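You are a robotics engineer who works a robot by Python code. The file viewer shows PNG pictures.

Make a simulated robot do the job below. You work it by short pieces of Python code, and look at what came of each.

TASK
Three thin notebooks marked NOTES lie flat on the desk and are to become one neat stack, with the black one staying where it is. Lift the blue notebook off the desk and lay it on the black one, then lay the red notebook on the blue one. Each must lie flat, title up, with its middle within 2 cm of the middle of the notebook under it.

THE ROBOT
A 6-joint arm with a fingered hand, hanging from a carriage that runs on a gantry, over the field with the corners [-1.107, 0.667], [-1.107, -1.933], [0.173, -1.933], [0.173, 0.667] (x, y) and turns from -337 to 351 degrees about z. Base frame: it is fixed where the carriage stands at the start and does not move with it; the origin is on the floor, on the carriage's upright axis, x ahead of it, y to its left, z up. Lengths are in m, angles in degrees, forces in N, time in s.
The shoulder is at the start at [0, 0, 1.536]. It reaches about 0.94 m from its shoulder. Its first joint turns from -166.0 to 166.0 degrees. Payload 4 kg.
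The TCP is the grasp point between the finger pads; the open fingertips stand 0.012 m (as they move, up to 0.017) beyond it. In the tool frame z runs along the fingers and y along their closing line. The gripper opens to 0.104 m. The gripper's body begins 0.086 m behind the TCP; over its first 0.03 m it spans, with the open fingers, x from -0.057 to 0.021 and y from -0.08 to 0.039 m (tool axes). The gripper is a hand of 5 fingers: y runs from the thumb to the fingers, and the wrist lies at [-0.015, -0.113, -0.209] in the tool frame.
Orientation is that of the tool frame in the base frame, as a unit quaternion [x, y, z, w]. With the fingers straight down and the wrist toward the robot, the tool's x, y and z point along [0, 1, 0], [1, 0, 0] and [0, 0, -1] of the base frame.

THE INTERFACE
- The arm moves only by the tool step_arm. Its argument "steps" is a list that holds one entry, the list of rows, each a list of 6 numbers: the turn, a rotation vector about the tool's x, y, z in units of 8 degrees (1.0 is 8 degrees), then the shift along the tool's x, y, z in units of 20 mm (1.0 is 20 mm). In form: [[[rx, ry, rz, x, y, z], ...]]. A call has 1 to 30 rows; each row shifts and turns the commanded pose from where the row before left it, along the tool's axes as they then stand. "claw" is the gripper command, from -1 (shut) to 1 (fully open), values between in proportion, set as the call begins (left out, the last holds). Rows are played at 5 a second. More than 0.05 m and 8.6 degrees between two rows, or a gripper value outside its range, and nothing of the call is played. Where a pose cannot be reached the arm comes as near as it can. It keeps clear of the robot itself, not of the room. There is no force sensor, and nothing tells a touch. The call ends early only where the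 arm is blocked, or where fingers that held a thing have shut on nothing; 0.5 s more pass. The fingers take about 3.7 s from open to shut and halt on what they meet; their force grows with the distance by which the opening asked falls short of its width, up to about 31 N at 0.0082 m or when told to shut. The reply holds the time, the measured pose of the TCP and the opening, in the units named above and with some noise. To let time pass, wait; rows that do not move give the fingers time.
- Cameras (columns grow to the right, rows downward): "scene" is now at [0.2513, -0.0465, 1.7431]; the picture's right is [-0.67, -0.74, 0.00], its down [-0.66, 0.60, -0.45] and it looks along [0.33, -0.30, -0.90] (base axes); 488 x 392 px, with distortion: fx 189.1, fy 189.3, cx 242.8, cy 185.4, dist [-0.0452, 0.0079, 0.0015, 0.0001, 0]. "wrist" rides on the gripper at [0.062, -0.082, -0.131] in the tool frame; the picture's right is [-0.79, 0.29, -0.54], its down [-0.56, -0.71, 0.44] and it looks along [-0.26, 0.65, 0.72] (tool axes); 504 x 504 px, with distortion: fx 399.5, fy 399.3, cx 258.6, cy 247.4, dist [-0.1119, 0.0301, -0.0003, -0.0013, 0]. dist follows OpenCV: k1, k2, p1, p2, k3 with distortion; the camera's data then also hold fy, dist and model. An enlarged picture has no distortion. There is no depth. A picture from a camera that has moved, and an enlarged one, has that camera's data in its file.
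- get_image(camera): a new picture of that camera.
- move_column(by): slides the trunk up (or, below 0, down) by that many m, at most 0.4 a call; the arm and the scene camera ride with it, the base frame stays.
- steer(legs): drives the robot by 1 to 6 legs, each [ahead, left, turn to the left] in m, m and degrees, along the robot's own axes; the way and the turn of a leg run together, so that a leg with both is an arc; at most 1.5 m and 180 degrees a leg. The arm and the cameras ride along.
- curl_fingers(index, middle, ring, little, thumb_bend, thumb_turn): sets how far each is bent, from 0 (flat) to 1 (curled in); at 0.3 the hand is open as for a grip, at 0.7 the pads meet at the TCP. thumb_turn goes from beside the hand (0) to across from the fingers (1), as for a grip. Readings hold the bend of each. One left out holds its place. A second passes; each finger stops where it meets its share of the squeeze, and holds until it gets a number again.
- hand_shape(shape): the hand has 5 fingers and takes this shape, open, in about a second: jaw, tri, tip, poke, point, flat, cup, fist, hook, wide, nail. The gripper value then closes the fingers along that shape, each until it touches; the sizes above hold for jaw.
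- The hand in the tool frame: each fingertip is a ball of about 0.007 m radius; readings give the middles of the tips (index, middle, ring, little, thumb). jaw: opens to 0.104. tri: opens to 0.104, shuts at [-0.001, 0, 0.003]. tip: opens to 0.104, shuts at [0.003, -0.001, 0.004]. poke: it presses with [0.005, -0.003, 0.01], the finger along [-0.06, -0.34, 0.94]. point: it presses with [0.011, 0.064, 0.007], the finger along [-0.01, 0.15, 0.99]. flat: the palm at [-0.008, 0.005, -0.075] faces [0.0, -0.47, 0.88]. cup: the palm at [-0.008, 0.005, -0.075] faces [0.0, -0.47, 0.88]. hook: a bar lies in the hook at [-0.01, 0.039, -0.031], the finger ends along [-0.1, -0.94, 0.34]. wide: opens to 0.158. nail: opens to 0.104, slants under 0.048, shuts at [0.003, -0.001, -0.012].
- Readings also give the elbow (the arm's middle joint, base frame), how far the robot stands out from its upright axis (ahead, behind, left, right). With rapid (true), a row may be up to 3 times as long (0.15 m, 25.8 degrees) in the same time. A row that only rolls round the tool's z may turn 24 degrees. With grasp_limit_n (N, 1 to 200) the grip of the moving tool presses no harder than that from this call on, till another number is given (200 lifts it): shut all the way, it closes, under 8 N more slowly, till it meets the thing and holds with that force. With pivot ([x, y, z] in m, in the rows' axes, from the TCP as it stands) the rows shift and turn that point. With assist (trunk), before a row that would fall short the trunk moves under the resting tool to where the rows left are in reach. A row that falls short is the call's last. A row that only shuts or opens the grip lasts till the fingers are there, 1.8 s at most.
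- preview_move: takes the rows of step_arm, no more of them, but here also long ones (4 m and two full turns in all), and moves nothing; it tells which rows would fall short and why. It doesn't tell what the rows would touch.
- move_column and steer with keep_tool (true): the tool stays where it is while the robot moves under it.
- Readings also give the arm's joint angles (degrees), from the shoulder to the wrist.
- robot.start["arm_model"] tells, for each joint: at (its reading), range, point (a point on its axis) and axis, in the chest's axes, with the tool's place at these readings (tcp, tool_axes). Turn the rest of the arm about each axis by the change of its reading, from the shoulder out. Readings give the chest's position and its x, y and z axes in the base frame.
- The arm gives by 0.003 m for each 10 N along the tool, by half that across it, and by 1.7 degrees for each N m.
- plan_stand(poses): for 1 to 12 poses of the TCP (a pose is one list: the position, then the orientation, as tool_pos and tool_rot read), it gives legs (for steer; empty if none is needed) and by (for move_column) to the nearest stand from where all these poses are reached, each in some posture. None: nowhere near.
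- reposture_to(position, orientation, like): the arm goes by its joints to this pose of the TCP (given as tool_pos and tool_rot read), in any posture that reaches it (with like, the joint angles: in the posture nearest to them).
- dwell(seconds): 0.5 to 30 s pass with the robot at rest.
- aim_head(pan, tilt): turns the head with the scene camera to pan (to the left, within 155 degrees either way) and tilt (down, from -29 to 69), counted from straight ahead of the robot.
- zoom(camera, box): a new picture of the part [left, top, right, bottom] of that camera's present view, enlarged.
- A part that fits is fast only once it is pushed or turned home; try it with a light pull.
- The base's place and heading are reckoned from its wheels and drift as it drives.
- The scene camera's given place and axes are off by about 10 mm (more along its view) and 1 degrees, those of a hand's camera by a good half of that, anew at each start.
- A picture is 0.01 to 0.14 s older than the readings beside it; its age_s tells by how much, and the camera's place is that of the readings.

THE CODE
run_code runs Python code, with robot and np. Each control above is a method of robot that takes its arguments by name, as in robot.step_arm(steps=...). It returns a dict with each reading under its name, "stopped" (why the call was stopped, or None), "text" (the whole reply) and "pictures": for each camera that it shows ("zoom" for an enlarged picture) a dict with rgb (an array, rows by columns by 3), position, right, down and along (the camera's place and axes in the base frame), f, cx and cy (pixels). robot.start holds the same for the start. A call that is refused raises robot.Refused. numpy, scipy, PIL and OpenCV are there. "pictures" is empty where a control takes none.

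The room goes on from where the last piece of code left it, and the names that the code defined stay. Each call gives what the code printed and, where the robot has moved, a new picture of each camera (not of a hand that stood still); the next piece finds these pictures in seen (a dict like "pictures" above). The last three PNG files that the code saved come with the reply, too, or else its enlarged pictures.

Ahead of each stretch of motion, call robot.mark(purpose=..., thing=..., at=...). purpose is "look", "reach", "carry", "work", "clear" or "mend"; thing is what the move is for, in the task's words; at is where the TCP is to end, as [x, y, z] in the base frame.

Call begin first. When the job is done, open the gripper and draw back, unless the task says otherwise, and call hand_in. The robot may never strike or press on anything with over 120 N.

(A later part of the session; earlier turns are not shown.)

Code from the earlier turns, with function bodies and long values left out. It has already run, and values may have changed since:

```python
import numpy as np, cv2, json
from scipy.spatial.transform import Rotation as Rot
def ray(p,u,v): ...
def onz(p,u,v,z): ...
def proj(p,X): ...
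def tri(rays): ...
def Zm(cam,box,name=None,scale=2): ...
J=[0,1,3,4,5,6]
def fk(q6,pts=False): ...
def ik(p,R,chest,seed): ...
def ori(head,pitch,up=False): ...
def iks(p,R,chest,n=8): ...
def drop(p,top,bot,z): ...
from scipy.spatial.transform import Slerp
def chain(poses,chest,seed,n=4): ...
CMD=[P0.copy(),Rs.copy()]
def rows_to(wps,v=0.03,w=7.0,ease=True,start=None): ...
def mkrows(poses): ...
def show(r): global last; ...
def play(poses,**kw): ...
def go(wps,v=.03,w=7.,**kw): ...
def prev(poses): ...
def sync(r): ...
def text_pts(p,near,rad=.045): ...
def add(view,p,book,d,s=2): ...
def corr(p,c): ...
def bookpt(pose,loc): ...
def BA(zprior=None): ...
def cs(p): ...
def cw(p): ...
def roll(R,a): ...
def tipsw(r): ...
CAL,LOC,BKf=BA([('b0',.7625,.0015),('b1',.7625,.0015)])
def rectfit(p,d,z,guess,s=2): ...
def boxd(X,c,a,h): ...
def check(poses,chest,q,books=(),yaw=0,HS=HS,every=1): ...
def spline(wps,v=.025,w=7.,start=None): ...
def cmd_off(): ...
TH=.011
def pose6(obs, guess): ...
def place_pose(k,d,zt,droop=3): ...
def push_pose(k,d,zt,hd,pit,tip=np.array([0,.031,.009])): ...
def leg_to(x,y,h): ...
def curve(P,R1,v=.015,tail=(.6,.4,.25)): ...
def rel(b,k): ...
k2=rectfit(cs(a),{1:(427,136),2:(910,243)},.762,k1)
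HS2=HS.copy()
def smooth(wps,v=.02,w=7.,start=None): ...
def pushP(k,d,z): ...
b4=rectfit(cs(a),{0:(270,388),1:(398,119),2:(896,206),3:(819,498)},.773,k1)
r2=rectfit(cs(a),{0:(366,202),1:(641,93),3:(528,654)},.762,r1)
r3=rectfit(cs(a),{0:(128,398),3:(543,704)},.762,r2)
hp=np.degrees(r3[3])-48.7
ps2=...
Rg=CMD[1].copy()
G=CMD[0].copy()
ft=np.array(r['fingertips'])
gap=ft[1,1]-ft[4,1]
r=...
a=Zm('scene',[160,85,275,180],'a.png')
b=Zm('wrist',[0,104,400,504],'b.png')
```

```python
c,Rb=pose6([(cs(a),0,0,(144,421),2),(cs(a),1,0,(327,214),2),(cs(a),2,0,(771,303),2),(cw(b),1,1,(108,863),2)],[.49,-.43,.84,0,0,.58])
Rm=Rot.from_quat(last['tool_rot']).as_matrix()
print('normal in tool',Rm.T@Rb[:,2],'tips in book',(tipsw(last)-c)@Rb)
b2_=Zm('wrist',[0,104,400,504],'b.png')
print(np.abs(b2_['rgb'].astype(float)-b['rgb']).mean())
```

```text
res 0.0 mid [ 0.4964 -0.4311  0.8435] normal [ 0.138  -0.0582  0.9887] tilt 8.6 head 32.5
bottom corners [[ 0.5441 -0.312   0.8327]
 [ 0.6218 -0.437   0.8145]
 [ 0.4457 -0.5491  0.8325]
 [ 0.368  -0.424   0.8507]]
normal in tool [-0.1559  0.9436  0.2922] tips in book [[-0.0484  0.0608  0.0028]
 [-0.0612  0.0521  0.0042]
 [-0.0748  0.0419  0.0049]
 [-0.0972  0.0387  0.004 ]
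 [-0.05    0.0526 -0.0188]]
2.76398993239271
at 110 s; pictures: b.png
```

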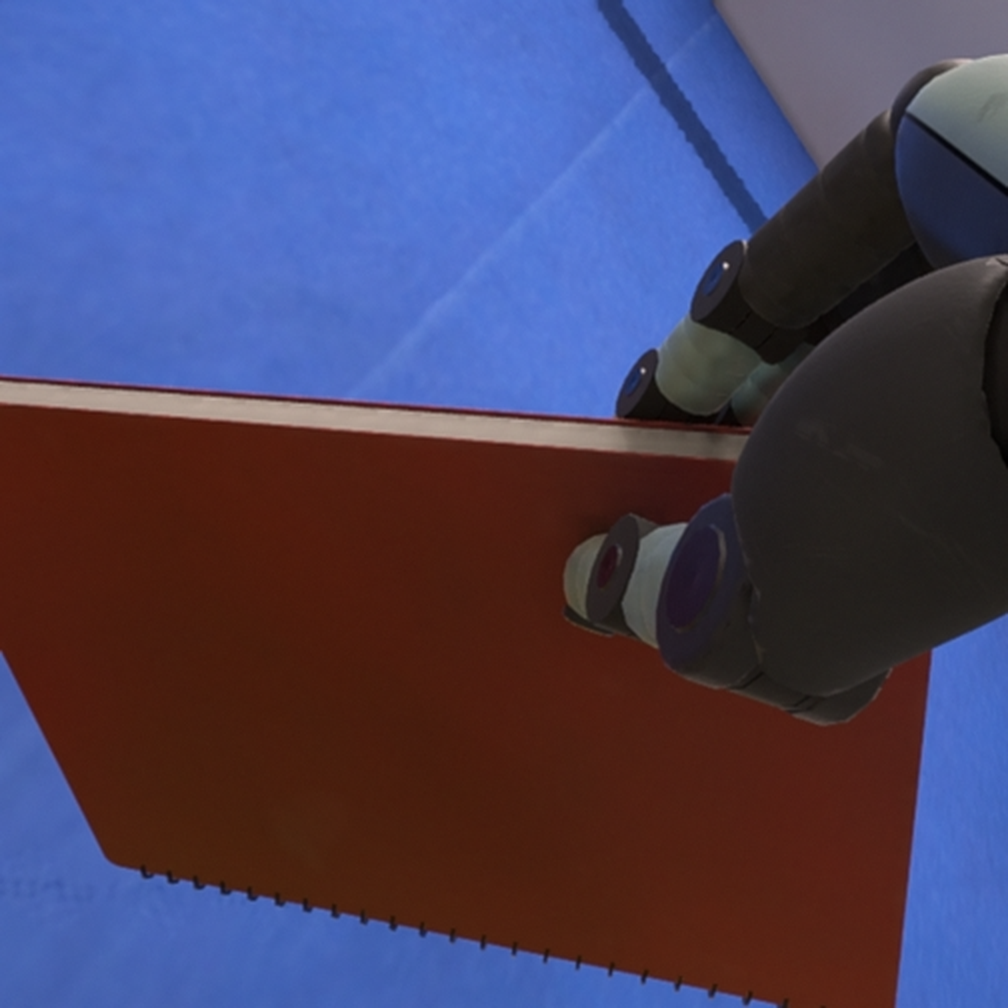

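```python
def redmask(p): 
    g=p['rgb'].astype(float);return (g[...,0]>1.8*g[...,1])&(g[...,0]>1.8*g[...,2])
r=robot.dwell(seconds=1.0);show(r);print(r['fingertips'])
b2_=Zm('wrist',[0,104,400,504],'b.png')
for p in(b,b2_):
    m=redmask(p);print([(np.nonzero(m[:,u])[0][-1],m[:,u].sum()) for u in(60,120,200,260)],[np.nonzero(m[v])[0][[0,-1]] for v in(380,410)])
```

```text
t 111.2 stopped None pos [0.4194, -0.4121, 0.8479] err mm [-1.4 -0.1 -1.6] rot err [-0.23  0.36  0.22]
   q [33.3, 12.6, 0.0, 79.7, -19.7, 43.0, -10.5] w 0.0036 bend [0.66, 0.68, 0.7, 0.69, 0.67, 1.0] base [-0.172, -0.2158, 5.6] chest [-0.1727, -0.2138, 1.0921]
[[0.0053, 0.0102, 0.0048], [-0.0096, 0.0099, 0.0048], [-0.0269, 0.0083, 0.0009], [-0.0455, 0.0083, -0.012], [0.0014, -0.0124, 0.0026]]
[(np.int64(431), np.int64(225)), (np.int64(444), np.int64(235)), (np.int64(461), np.int64(244)), (np.int64(473), np.int64(252))] [array([ 30, 458]), array([ 45, 455])]
[(np.int64(434), np.int64(226)), (np.int64(446), np.int64(234)), (np.int64(462), np.int64(245)), (np.int64(473), np.int64(252))] [array([ 26, 458]), array([ 42, 455])]
at 111 s; pictures: scene, wrist, b.png
```

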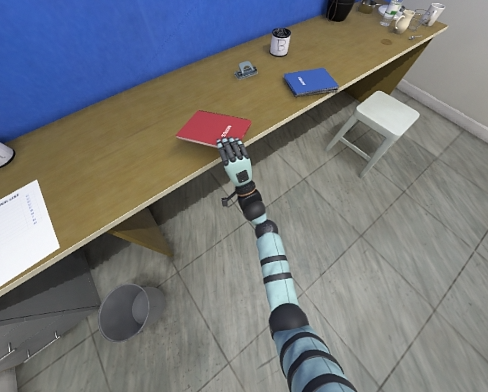

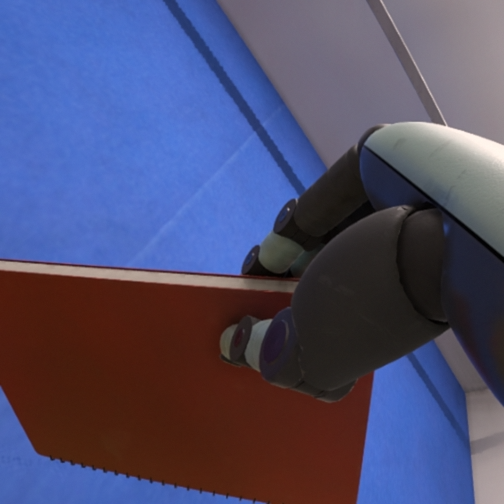

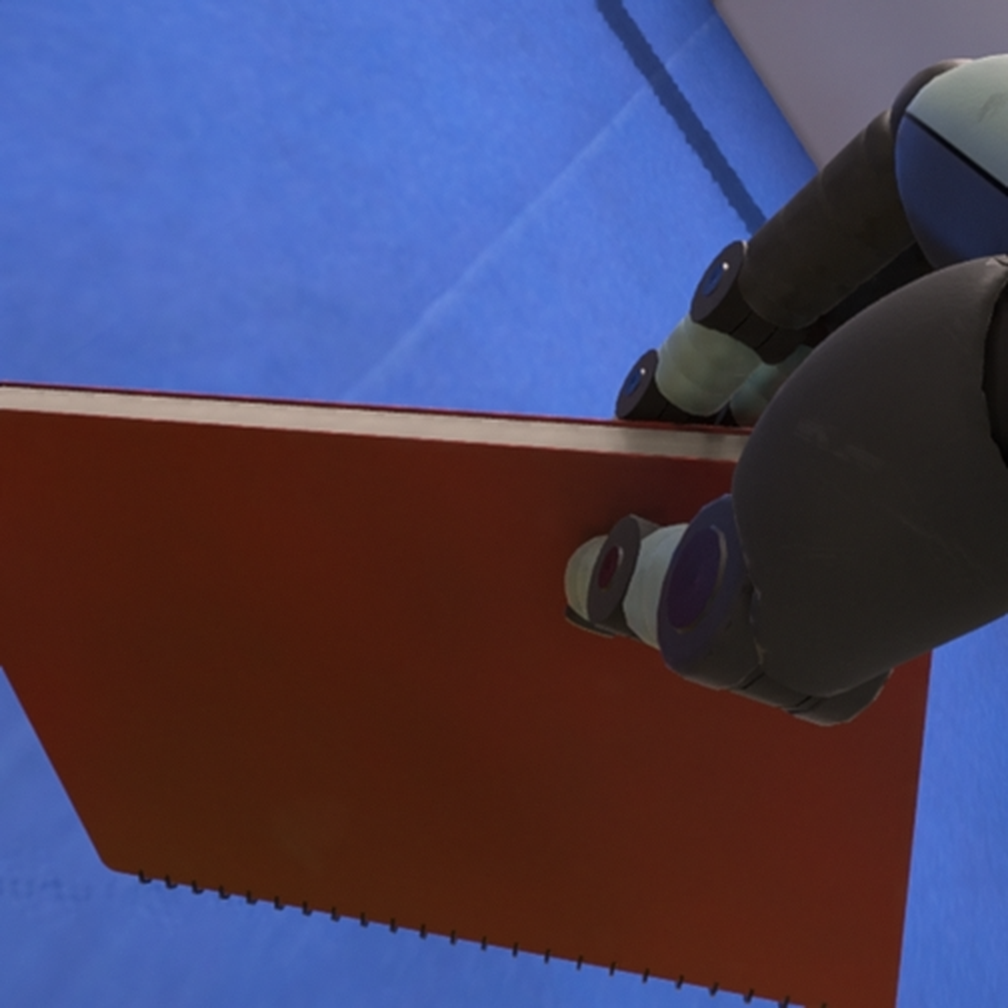

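```python
ch=np.array([-.17,-1.025,1.092])
print(ik(pushP(k2,.066,.78),ori(-28,46),ch,np.array([-40,20,100,70,-20,-20.])))
r=robot.steer(legs=[leg_to(-.17,-1.025,33)]);sync(r);show(r);print(r['fingertips'])
a=Zm('scene',[165,90,285,185],'a.png');b=Zm('wrist',[0,104,400,504],'b.png')
print(2*proj(cs(a),[bookpt(b4,LOC[k]) for k in range(4)]))
```

```text
(array([-41.7026,  17.7745,  99.6078,  75.9282, -17.239 , -26.8454]), np.float64(4.243729919091164e-13))
t 115.8 stopped None pos [0.4393, -0.9042, 0.848] err mm [0. 0. 0.] rot err [0. 0. 0.]
   q [33.1, 12.7, 0.0, 79.5, -19.4, 43.3, -10.2] w 0.004 bend [0.67, 0.69, 0.69, 0.69, 0.66, 1.0] base [-0.1768, -1.0079, 33.2] chest [-0.1775, -1.0079, 1.0919]
[[0.0056, 0.0104, 0.0046], [-0.0103, 0.0091, 0.0047], [-0.0269, 0.0094, 0.0003], [-0.0448, 0.0098, -0.0121], [0.0005, -0.0122, 0.0032]]
[[351.5801 440.9877]
 [441.5951 210.3343]
 [863.6425 278.2647]
 [813.842  522.9293]]
at 116 s; pictures: scene, wrist, a.png, b.png
```

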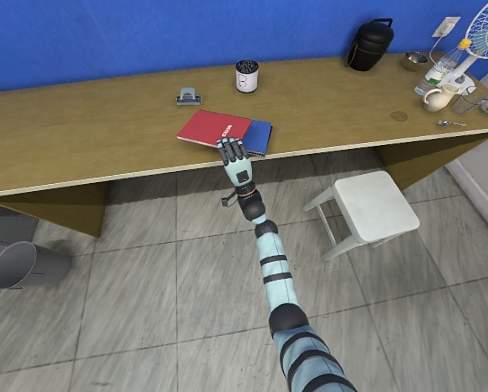

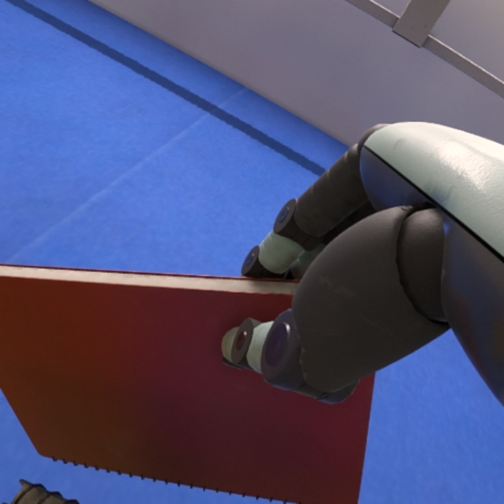

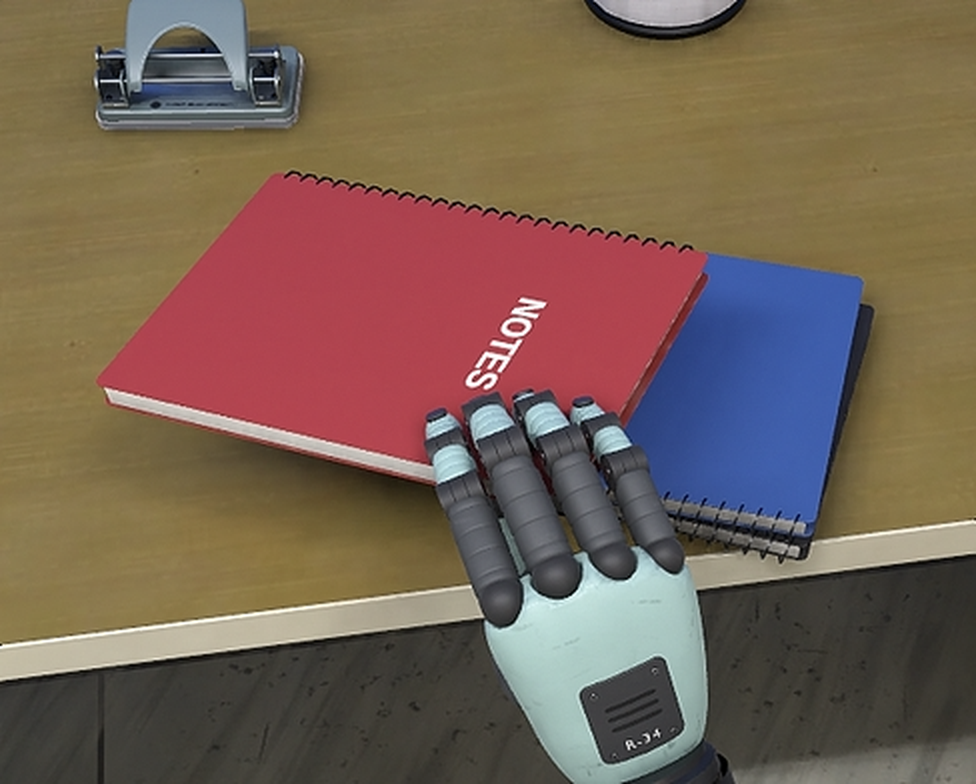

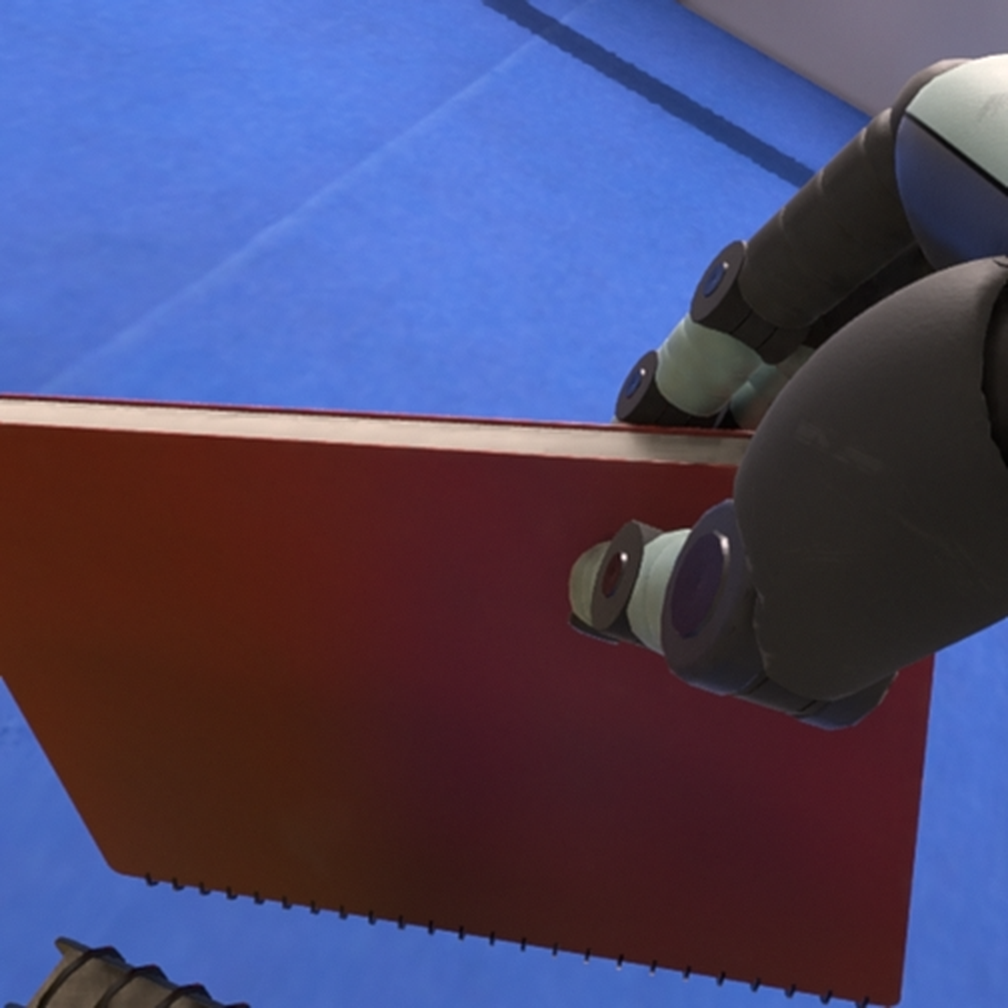

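```python
b5=rectfit(cs(a),{2:(865,277),3:(813,523)},.773,b4);rel(b5,b4)
c,Rb=pose6([(cs(a),0,0,(93,384),2),(cs(a),1,0,(273,172),2),(cs(a),2,0,(712,255),2),(cw(b),1,1,(113,871),2),(cw(b),2,1,(901,1007),2)],[.51,-.89,.84,0,0,1.05])
Rm=Rot.from_quat(last['tool_rot']).as_matrix();Rtb=Rm.T@Rb;ptb=Rm.T@(c-last['tool_pos'])
print('tips in book',(tipsw(last)-c)@Rb)
CMD[0]=CMD[0]+cmd_off()[0]
T=b4.copy();T[:2]=(b4[:2]*2+k2[:2])/3;T[3]=np.radians(67.3)
Pp,Rp=place_pose(T,.046,.785,8)
th=(Pp+np.array(last['fingertips'])@Rp.T)[4];Pp[2]+=.7688-th[2];print(Pp,(Pp+np.array(last['fingertips'])@Rp.T)[4],Pp+Rp@[0,-.031,.003])
psd=curve([Pp+[.002,.012,.052],Pp+[0,0,.028],Pp],Rp,v=.012)
q=check(psd,np.array(last['chest position']),np.array(last['joint angles'])[J],[],33.2,HS2,3)
for p,R in psd:
    X=p+R@ptb+np.array([[LOC[k][0],-LOC[k][1],-TH] for k in range(4)])@(R@Rtb).T;print((p-Pp).round(3),X[:,2].min().round(3))
prev(psd)
```

```text
fit [ 0.5486 -0.9776] deg 68.14 res mm 0.5
offset u,v mm 0.2 1.2 turn -0.32
res 0.8 mid [ 0.5159 -0.8865  0.844 ] normal [0.1336 0.047  0.9899] tilt 8.1 head 59.9
bottom corners [[ 0.5032 -0.7592  0.8286]
 [ 0.6302 -0.8347  0.815 ]
 [ 0.5256 -1.0148  0.8377]
 [ 0.3986 -0.9394  0.8512]]
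tips in book [[-0.0478  0.0605  0.0034]
 [-0.0594  0.0495  0.0041]
 [-0.0747  0.0417  0.0051]
 [-0.0962  0.0386  0.004 ]
 [-0.05    0.0515 -0.0178]]
[ 0.4306 -0.9884  0.7802] [ 0.4357 -0.9863  0.7688] [ 0.4392 -0.9861  0.7503]
0 [ 0.439 -0.909  0.849] [ 33.  13.  80. -20.  43. -10.] e 0.0 desk 51 book []
3 [ 0.436 -0.945  0.845] [ 39.  13.  78. -26.  45.  -8.] e 0.0 desk 49 book []
6 [ 0.433 -0.973  0.834] [ 44.  14.  74. -33.  48.  -8.] e 0.0 desk 41 book []
9 [ 0.431 -0.988  0.806] [ 48.  17.  64. -43.  55. -13.] e 0.0 desk 16 book []
12 [ 0.431 -0.988  0.783] [ 49.  22.  51. -54.  60. -24.] e 0.0 desk -2 book []
13 [ 0.431 -0.988  0.78 ] [ 49.  23.  48. -58.  61. -27.] e 0.0 desk -2 book []
[0.009 0.079 0.069] 0.816
[0.008 0.069 0.068] 0.816
[0.007 0.056 0.067] 0.816
[0.005 0.044 0.065] 0.815
[0.004 0.033 0.062] 0.813
[0.003 0.023 0.058] 0.81
[0.002 0.015 0.054] 0.807
[0.001 0.008 0.048] 0.802
[0.    0.002 0.038] 0.792
[0.    0.    0.026] 0.782
[0.    0.    0.015] 0.771
[0.    0.    0.008] 0.765
[0.    0.    0.003] 0.761
[0. 0. 0.] 0.758
every row is in reach
fingertips at the last pose, as now bent (base frame): [[0.431, -0.982, 0.791], [0.437, -0.997, 0.79], [0.439, -1.014, 0.79], [0.433, -1.035, 0.789], [0.436, -0.987, 0.769]]
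at 116 s; pictures: scene, wrist
```

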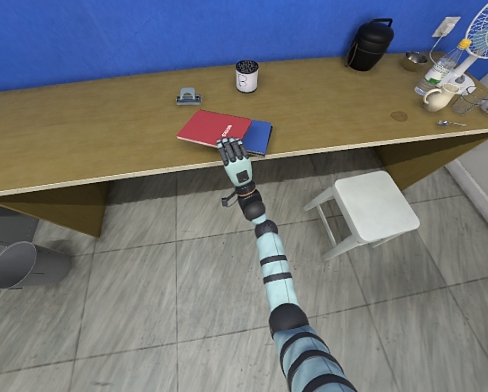

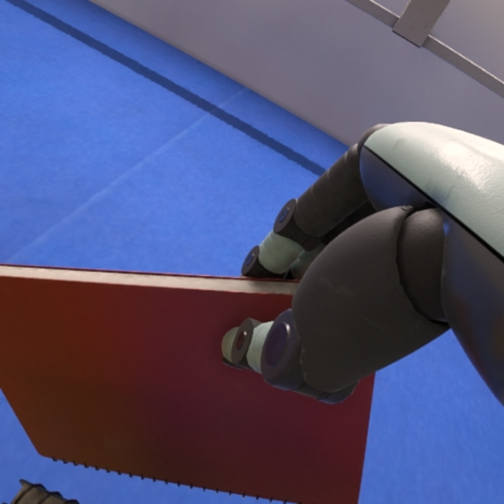

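```python
Pp,Rp=place_pose(T,.048,.785,10)
th=(Pp+np.array(last['fingertips'])@Rp.T)[4];Pp[2]+=.7685-th[2]
robot.mark(purpose='carry',thing='red notebook',at=Pp.round(4).tolist())
r=play(curve([Pp+[.002,.012,.054],Pp+[0,0,.031],Pp],Rp,v=.012));print(tipsw(r))
a=Zm('scene',[178,103,282,186],'a.png');b=Zm('wrist',[60,200,364,504],'b.png')
print(2*proj(cs(a),[bookpt(b4,LOC[k]) for k in range(4)]))
```

```text
t 119.0 stopped None pos [0.4293, -0.9871, 0.785] err mm [0.4 0.5 5. ] rot err [-0.3  -0.68  0.21]
   q [48.7, 19.1, 0.0, 55.7, -48.8, 58.3, -17.5] w 0.0037 bend [0.7, 0.69, 0.69, 0.68, 0.66, 1.0] base [-0.1768, -1.0081, 33.2] chest [-0.1772, -1.008, 1.0921]
[[ 0.4295 -0.9806  0.7936]
 [ 0.434  -0.9961  0.7943]
 [ 0.437  -1.0128  0.7946]
 [ 0.4312 -1.0336  0.7944]
 [ 0.4349 -0.9862  0.7721]]
[[281.4534 382.207 ]
 [385.8341 114.6584]
 [875.2835 193.4208]
 [817.5477 477.234 ]]
at 119 s; pictures: scene, wrist, a.png, b.png
```

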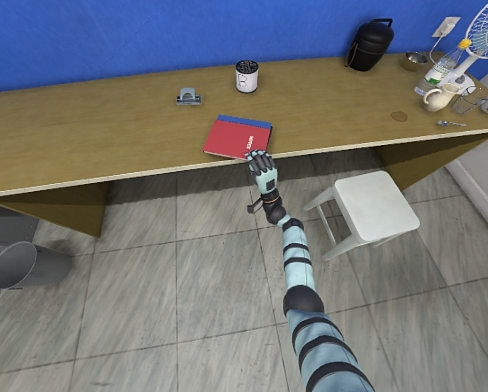

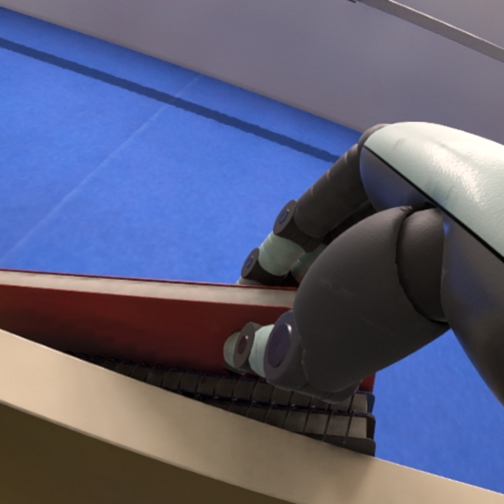

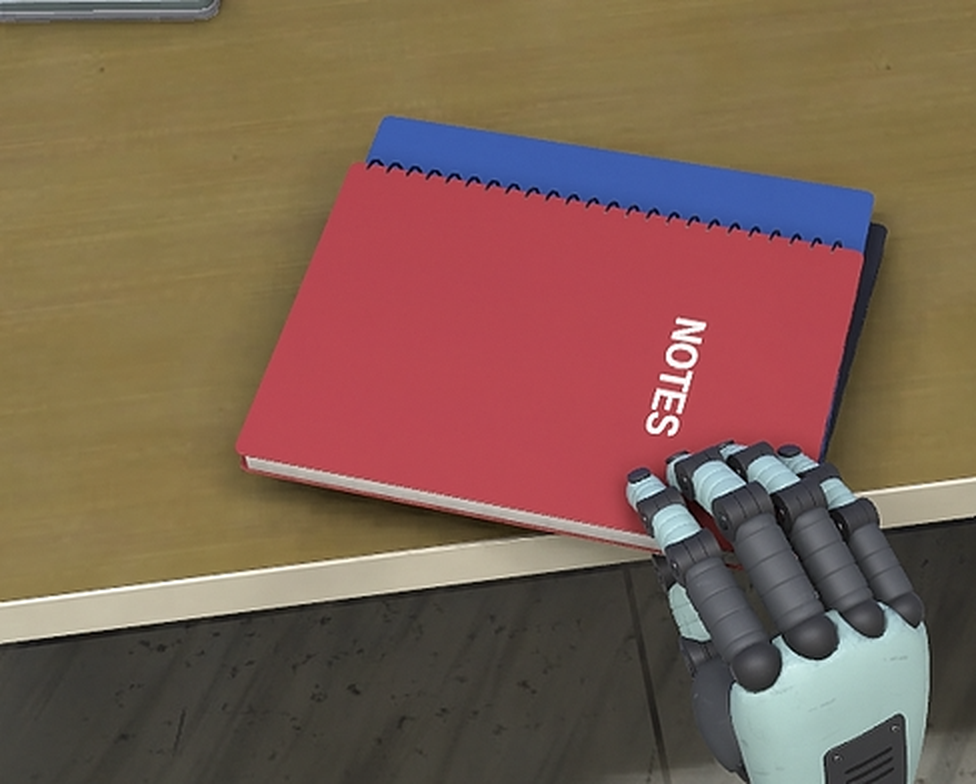

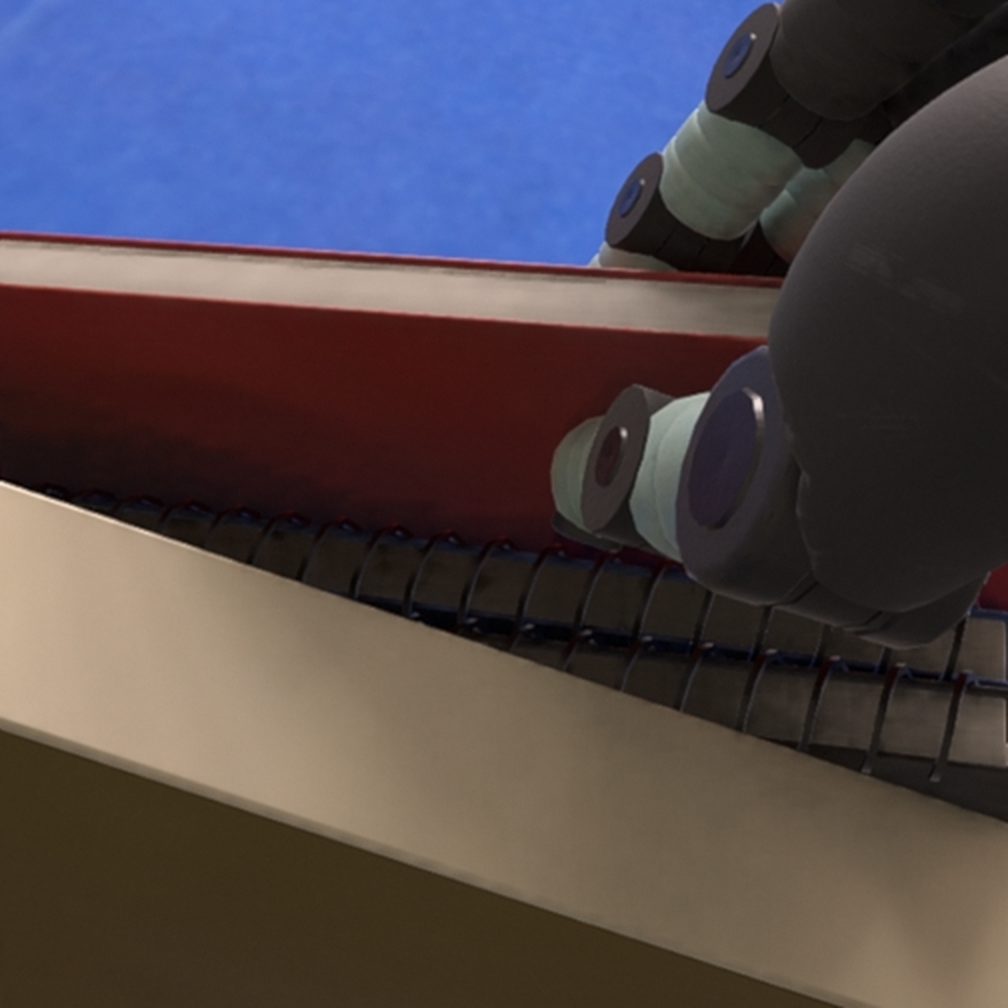

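```python
b6=rectfit(cs(a),{1:(385,115),2:(875,193)},.773,b4);rel(b6,b4)
r4=rectfit(cs(a),{0:(234,451),1:(352,162),2:(865,253)},.785,b4);rel(r4,b6)
vv=np.array([np.sin(T[3]),-np.cos(T[3]),0]);uu=np.array([np.cos(T[3]),np.sin(T[3]),0])
dr=(T[:3]-r4[:3])@vv;du=(r4[:3]-T[:3])@uu;print(dr,du)
Ru=ori(-26.7,48)
Ps=pushP(T,dr+.015,.779)+(du+.003)*uu
sl=Slerp([0,1],Rot.from_matrix([CMD[1],Ru]))
w1=CMD[0]-.032*vv+.005*uu+[0,0,-.001];w2=Ps-.004*vv-.012*uu+[0,0,.012]
ps=smooth([(w1,sl(.2).as_matrix()),(w2,sl(.7).as_matrix()),(Ps,Ru)],v=.014)
q=check(ps+[(pushP(T,0,.779),Ru)],np.array(last['chest position']),np.array(last['joint angles'])[J],[r4,b6],33.2,HS2,2)
t=robot.preview_move(steps=[mkrows(ps)])['text'];print(t[:40])
if t.startswith('every') and dr<.056:
    robot.mark(purpose='clear',thing='red notebook',at=Ps.round(4).tolist())
    r=play([(CMD[0].copy(),CMD[1].copy())]*4+ps,claw=-0.1);print(tipsw(r),r['fingertips'])
    a=Zm('scene',[178,103,282,186],'a.png');b=Zm('wrist',[60,120,400,460],'b.png')
```

```text
fit [ 0.5477 -0.9771] deg 68.58 res mm 0.1
offset u,v mm 0.3 0.2 turn 0.12
fit [ 0.5071 -0.9599] deg 67.72 res mm 1.4
offset u,v mm 1.3 -44.1 turn -0.86
0.04377436576905556 0.001945329420727358
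0 [ 0.425 -0.986  0.78 ] [ 47.  15.  62. -41.  55. -11.] e 0.0 desk 5 book [16, 20]
2 [ 0.405 -0.975  0.779] [ 40.   4.  82. -18.  41.   2.] e 0.0 desk 29 book [16, 43]
4 [ 0.395 -0.955  0.778] [27. -2. 96.  5. 23.  6.] e 0.0 desk 45 book [14, 55]
6 [ 0.39  -0.931  0.776] [ 13.  -2. 104.  26.   5.   1.] e 0.0 desk 55 book [19, 64]
8 [ 0.388 -0.916  0.773] [  2.   3. 107.  46.  -9. -10.] e 0.0 desk 50 book [21, 67]
10 [ 0.392 -0.909  0.766] [ -3.  12. 104.  64. -19. -22.] e 0.0 desk 36 book [14, 59]
12 [ 0.397 -0.908  0.761] [ -4.  18. 101.  72. -22. -28.] e 0.0 desk 27 book [9, 53]
13 [ 0.449 -0.935  0.761] [  3.  22.  94.  64. -24. -23.] e 0.0 desk 7 book [-14, -3]
every row is in reach
fingertips at the 
t 124.1 stopped None pos [0.3965, -0.9085, 0.7602] err mm [-0.  -0.9 -1.2] rot err [0.   0.24 0.16]
   q [-3.9, 17.5, 0.0, 101.1, 72.0, -22.1, -27.7] w 0.0476 bend [0.52, 0.52, 0.52, 0.52, 0.53, 1.0] base [-0.1768, -1.0082, 33.2] chest [-0.1774, -1.0082, 1.092]
[[ 0.4231 -0.9128  0.7781]
 [ 0.4141 -0.9287  0.7787]
 [ 0.4042 -0.9445  0.7809]
 [ 0.3881 -0.96    0.7897]
 [ 0.3769 -0.8983  0.7367]] [[0.008, 0.0311, 0.0038], [-0.0103, 0.0308, 0.0027], [-0.0288, 0.0309, -0.0001], [-0.0499, 0.0311, -0.0116], [0.0004, -0.0321, 0.0028]]
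at 124 s; pictures: scene, wrist, a.png, b.png
```

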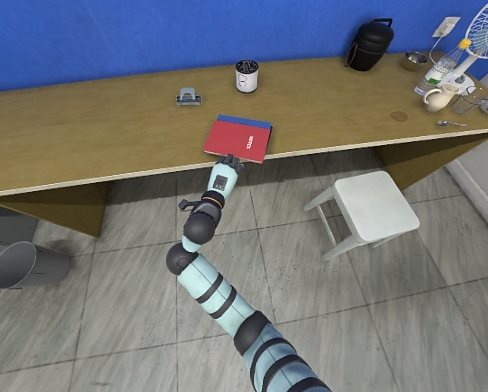

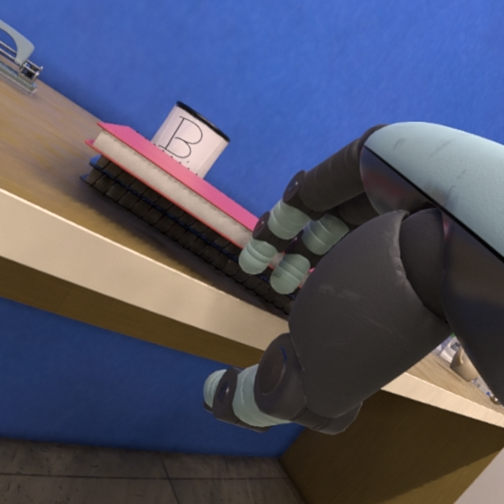

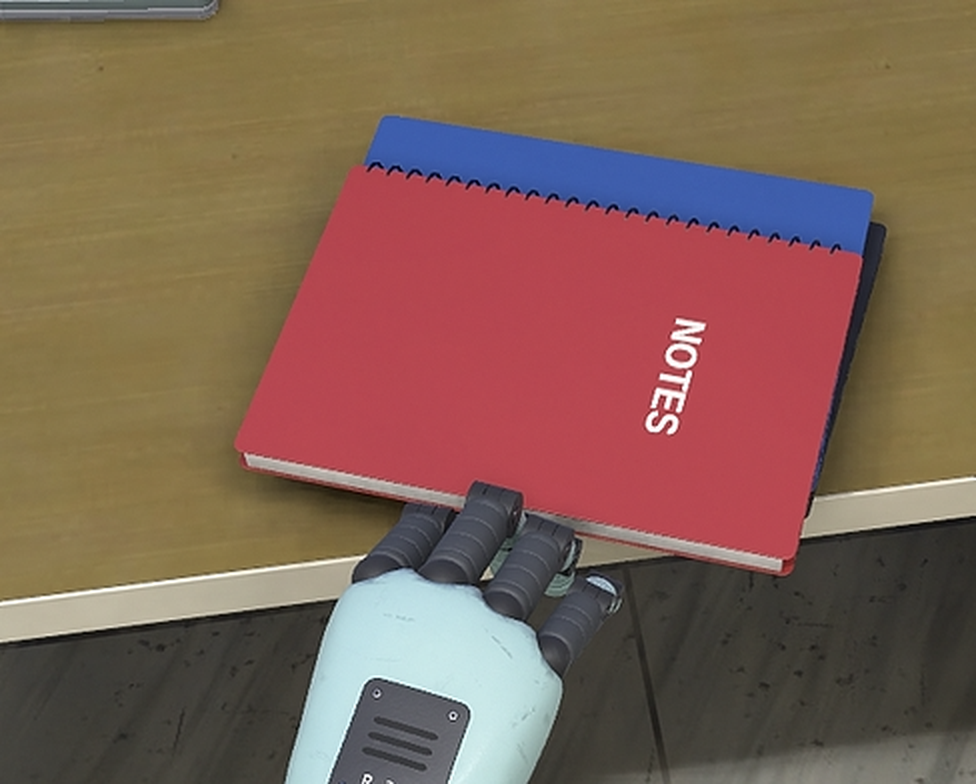

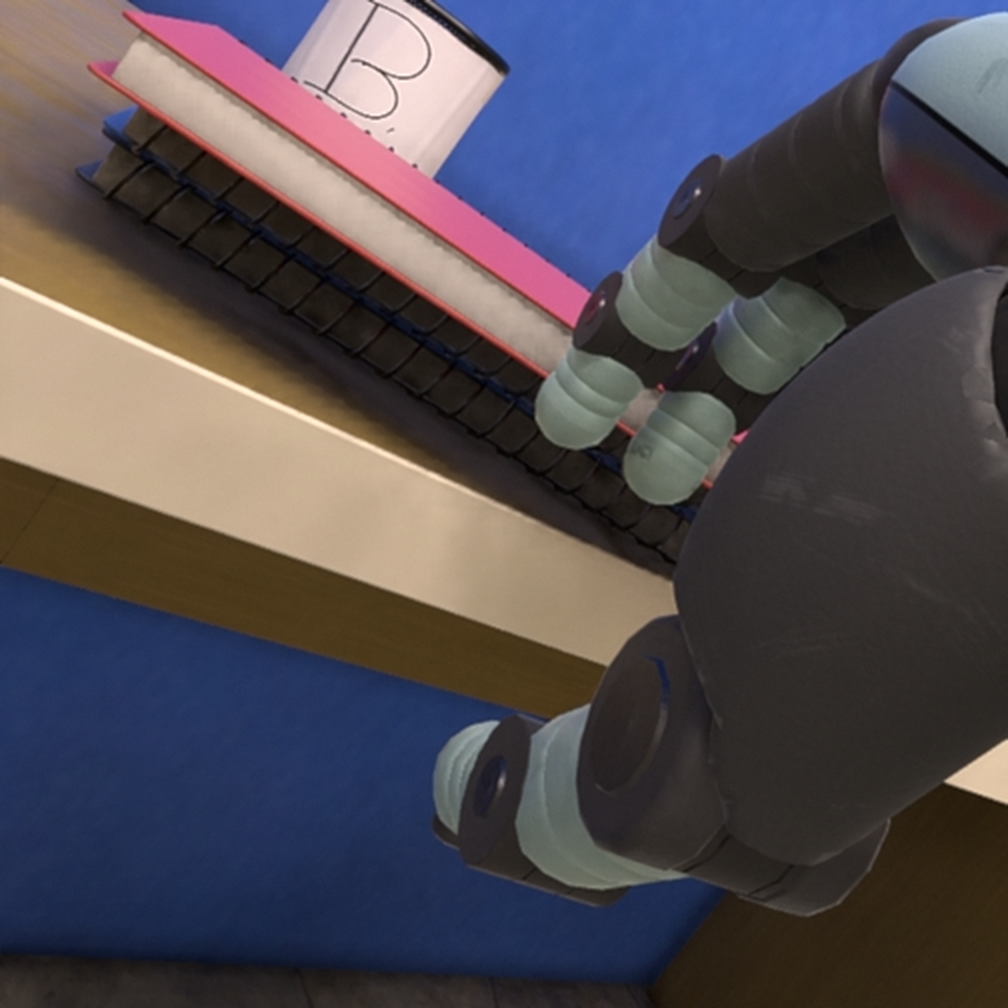

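```python
Pq=pushP(T,.0045,.7805)+(du+.002)*uu
robot.mark(purpose='work',thing='red notebook',at=Pq.round(4).tolist())
r=go([(CMD[0]+.008*vv+[0,0,.0015],Ru),(Pq,Ru)],v=.007);print(tipsw(r))
a=Zm('scene',[178,103,282,186],'a.png');b=Zm('wrist',[40,90,400,450],'b.png')
```

```text
t 126.1 stopped None pos [0.445, -0.9295, 0.7623] err mm [-1.2  0.  -0.6] rot err [0.04 0.09 0.16]
   q [2.8, 21.5, 0.0, 94.0, 64.4, -23.7, -23.4] w 0.0461 bend [0.53, 0.52, 0.52, 0.52, 0.53, 1.0] base [-0.1768, -1.0081, 33.2] chest [-0.1777, -1.0077, 1.092]
[[ 0.4717 -0.9345  0.7789]
 [ 0.4629 -0.9506  0.7792]
 [ 0.4526 -0.9655  0.783 ]
 [ 0.4365 -0.981   0.7917]
 [ 0.4255 -0.9193  0.7388]]
at 126 s; pictures: scene, wrist, a.png, b.png
```

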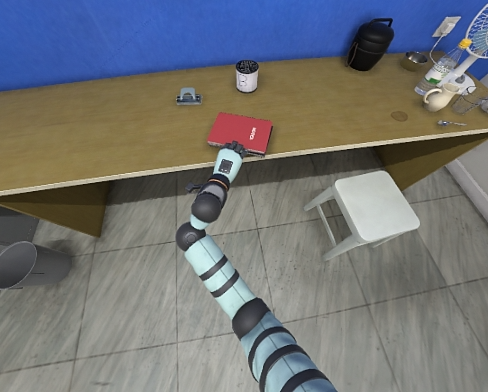

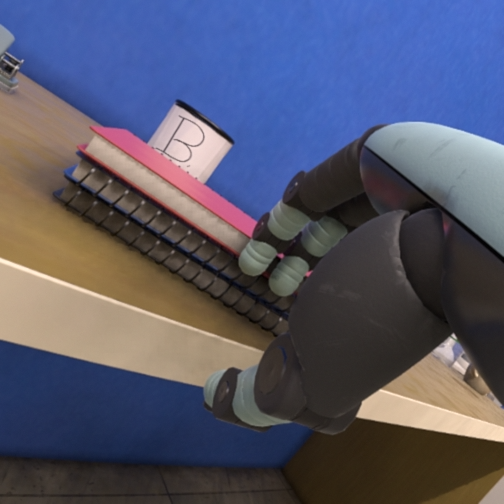

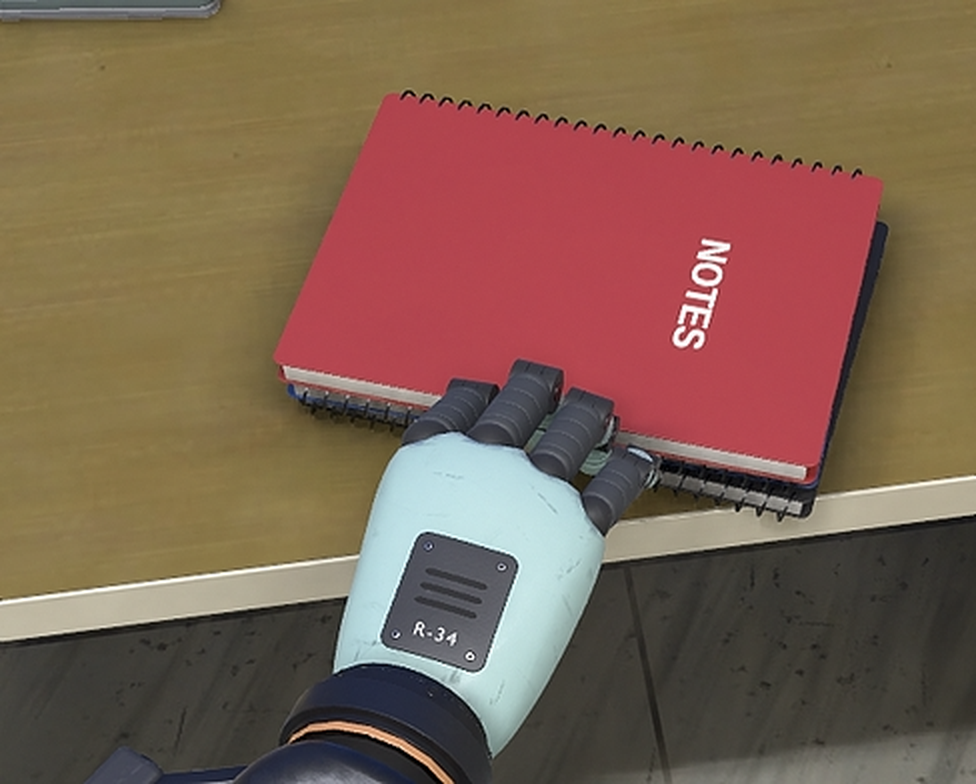

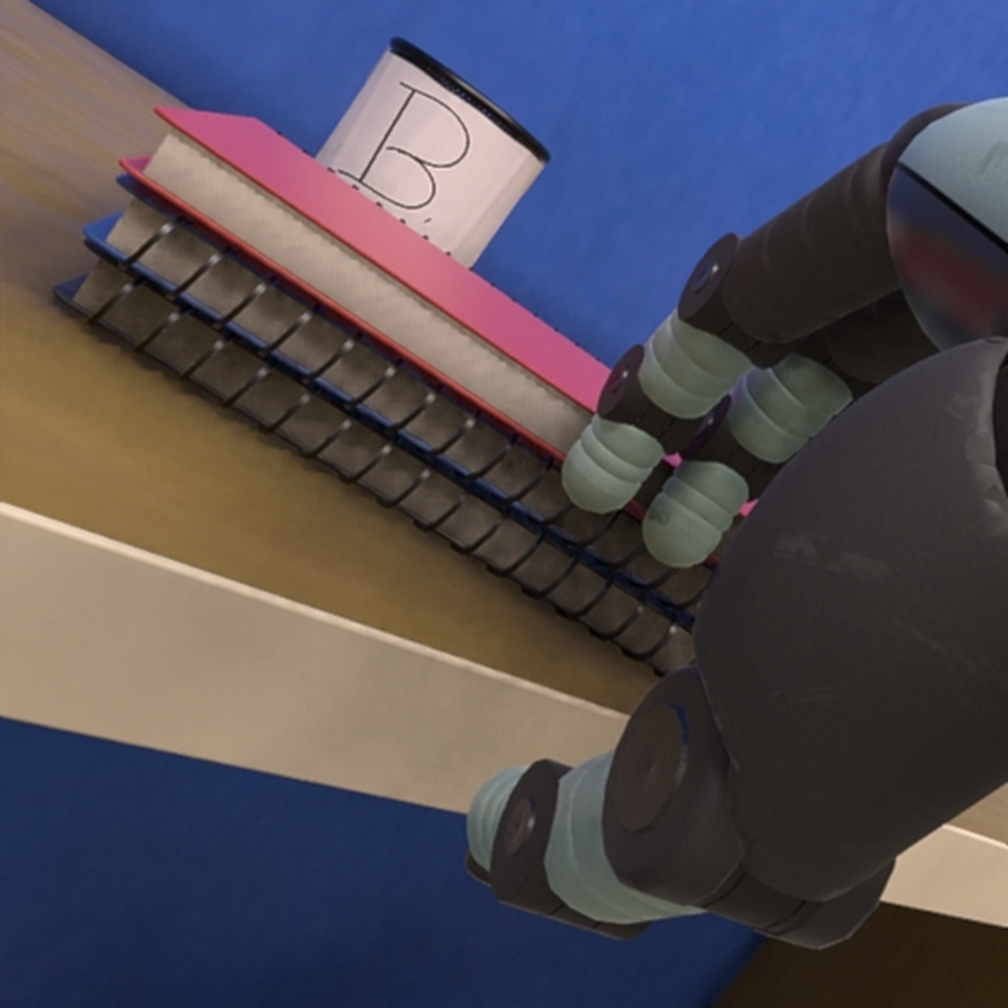

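```python
r5=rectfit(cs(a),{0:(272,361),1:(386,92),2:(885,181),3:(820,468)},.784,b4);rel(r5,b6)
if np.linalg.norm(r5[:2]-b6[:2])<.007:
    Pc=np.array([.33,-.90,.85])
    ps=smooth([(CMD[0]-.03*vv+[0,0,.005],Ru),(Pc,ori(-5,48))],v=.015)
    prev(ps)
    robot.mark(purpose='clear',thing='red notebook',at=Pc.tolist())
    r=play(ps,claw=1)
    a=Zm('scene',[178,103,282,186],'a.png');b=Zm('wrist',[60,180,380,500],'b.png');c_=Zm('scene',[150,0,488,270],'c.png')
```

```text
fit [ 0.545  -0.9766] deg 67.2 res mm 1.2
offset u,v mm -0.6 -2.8 turn -1.38
every row is in reach
fingertips at the last pose, as now bent (base frame): [[0.355, -0.894, 0.867], [0.354, -0.912, 0.867], [0.35, -0.931, 0.871], [0.34, -0.951, 0.88], [0.308, -0.899, 0.826]]
t 129.0 stopped None pos [0.3305, -0.902, 0.8482] err mm [ 0.5 -2.  -1.8] rot err [-0.14 -0.05  0.17]
   q [-1.1, 9.0, 0.0, 134.1, 63.9, -46.2, -47.2] w 0.098 bend [0.31, 0.3, 0.3, 0.3, 0.33, 0.98] base [-0.1768, -1.0081, 33.2] chest [-0.1773, -1.0081, 1.0919]
at 129 s; pictures: scene, wrist, a.png, b.png, c.png
```

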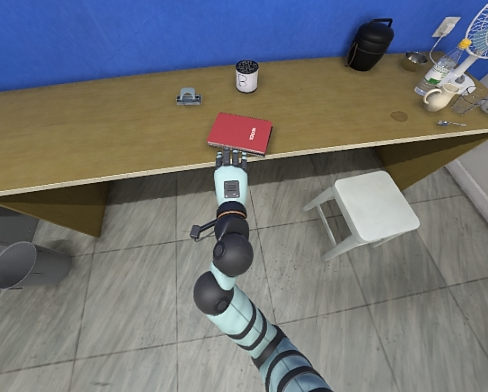

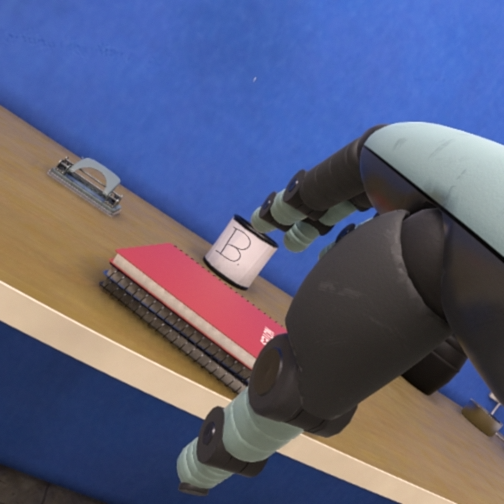

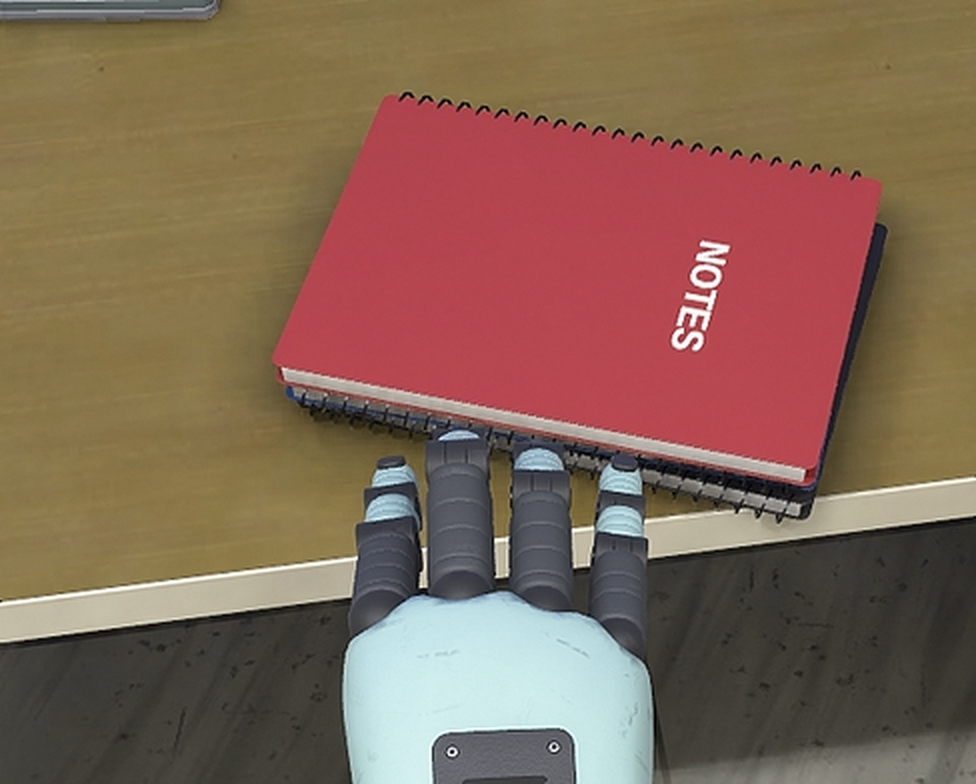

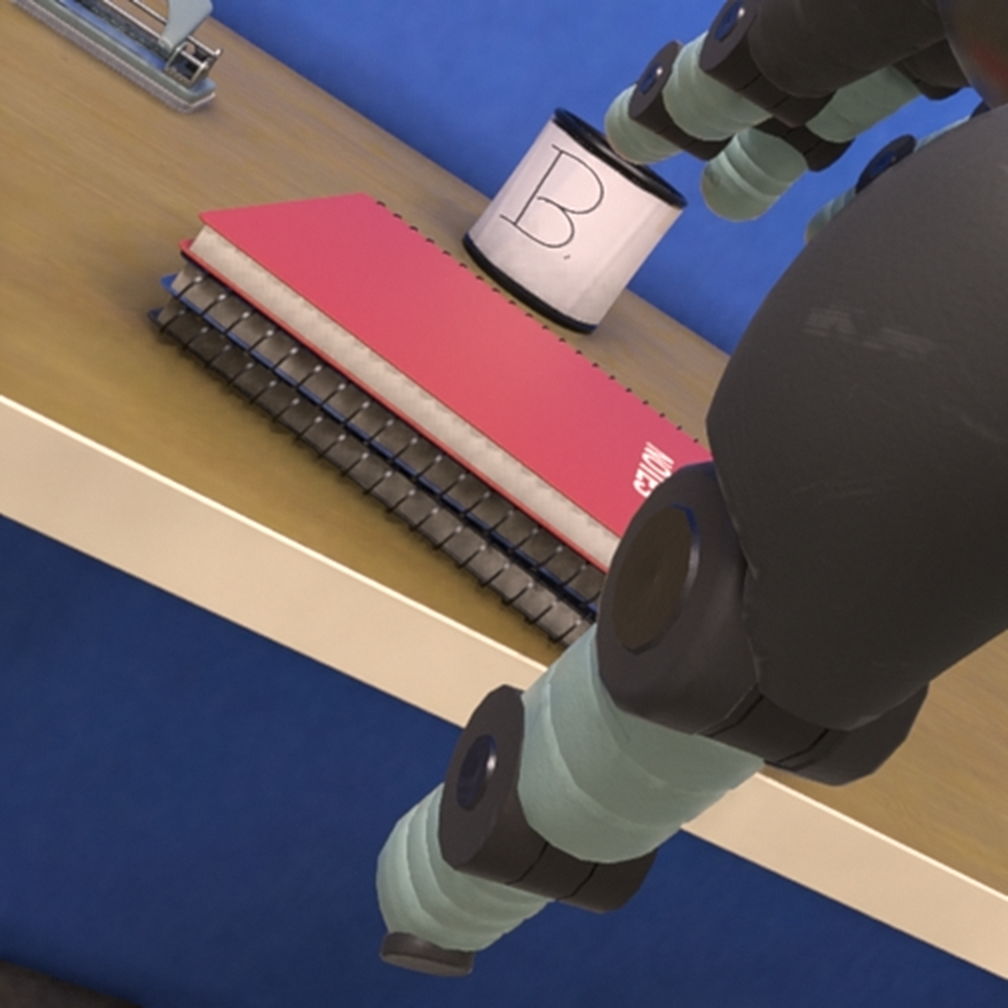

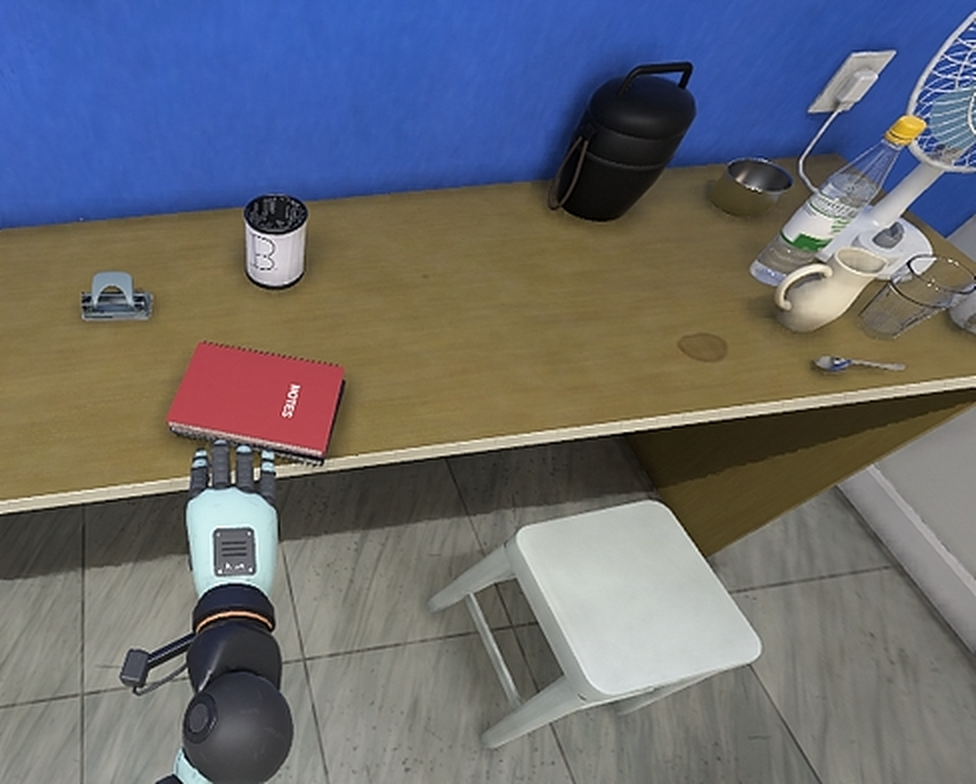

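Request:
hand_in()

```text
Handed in.
```

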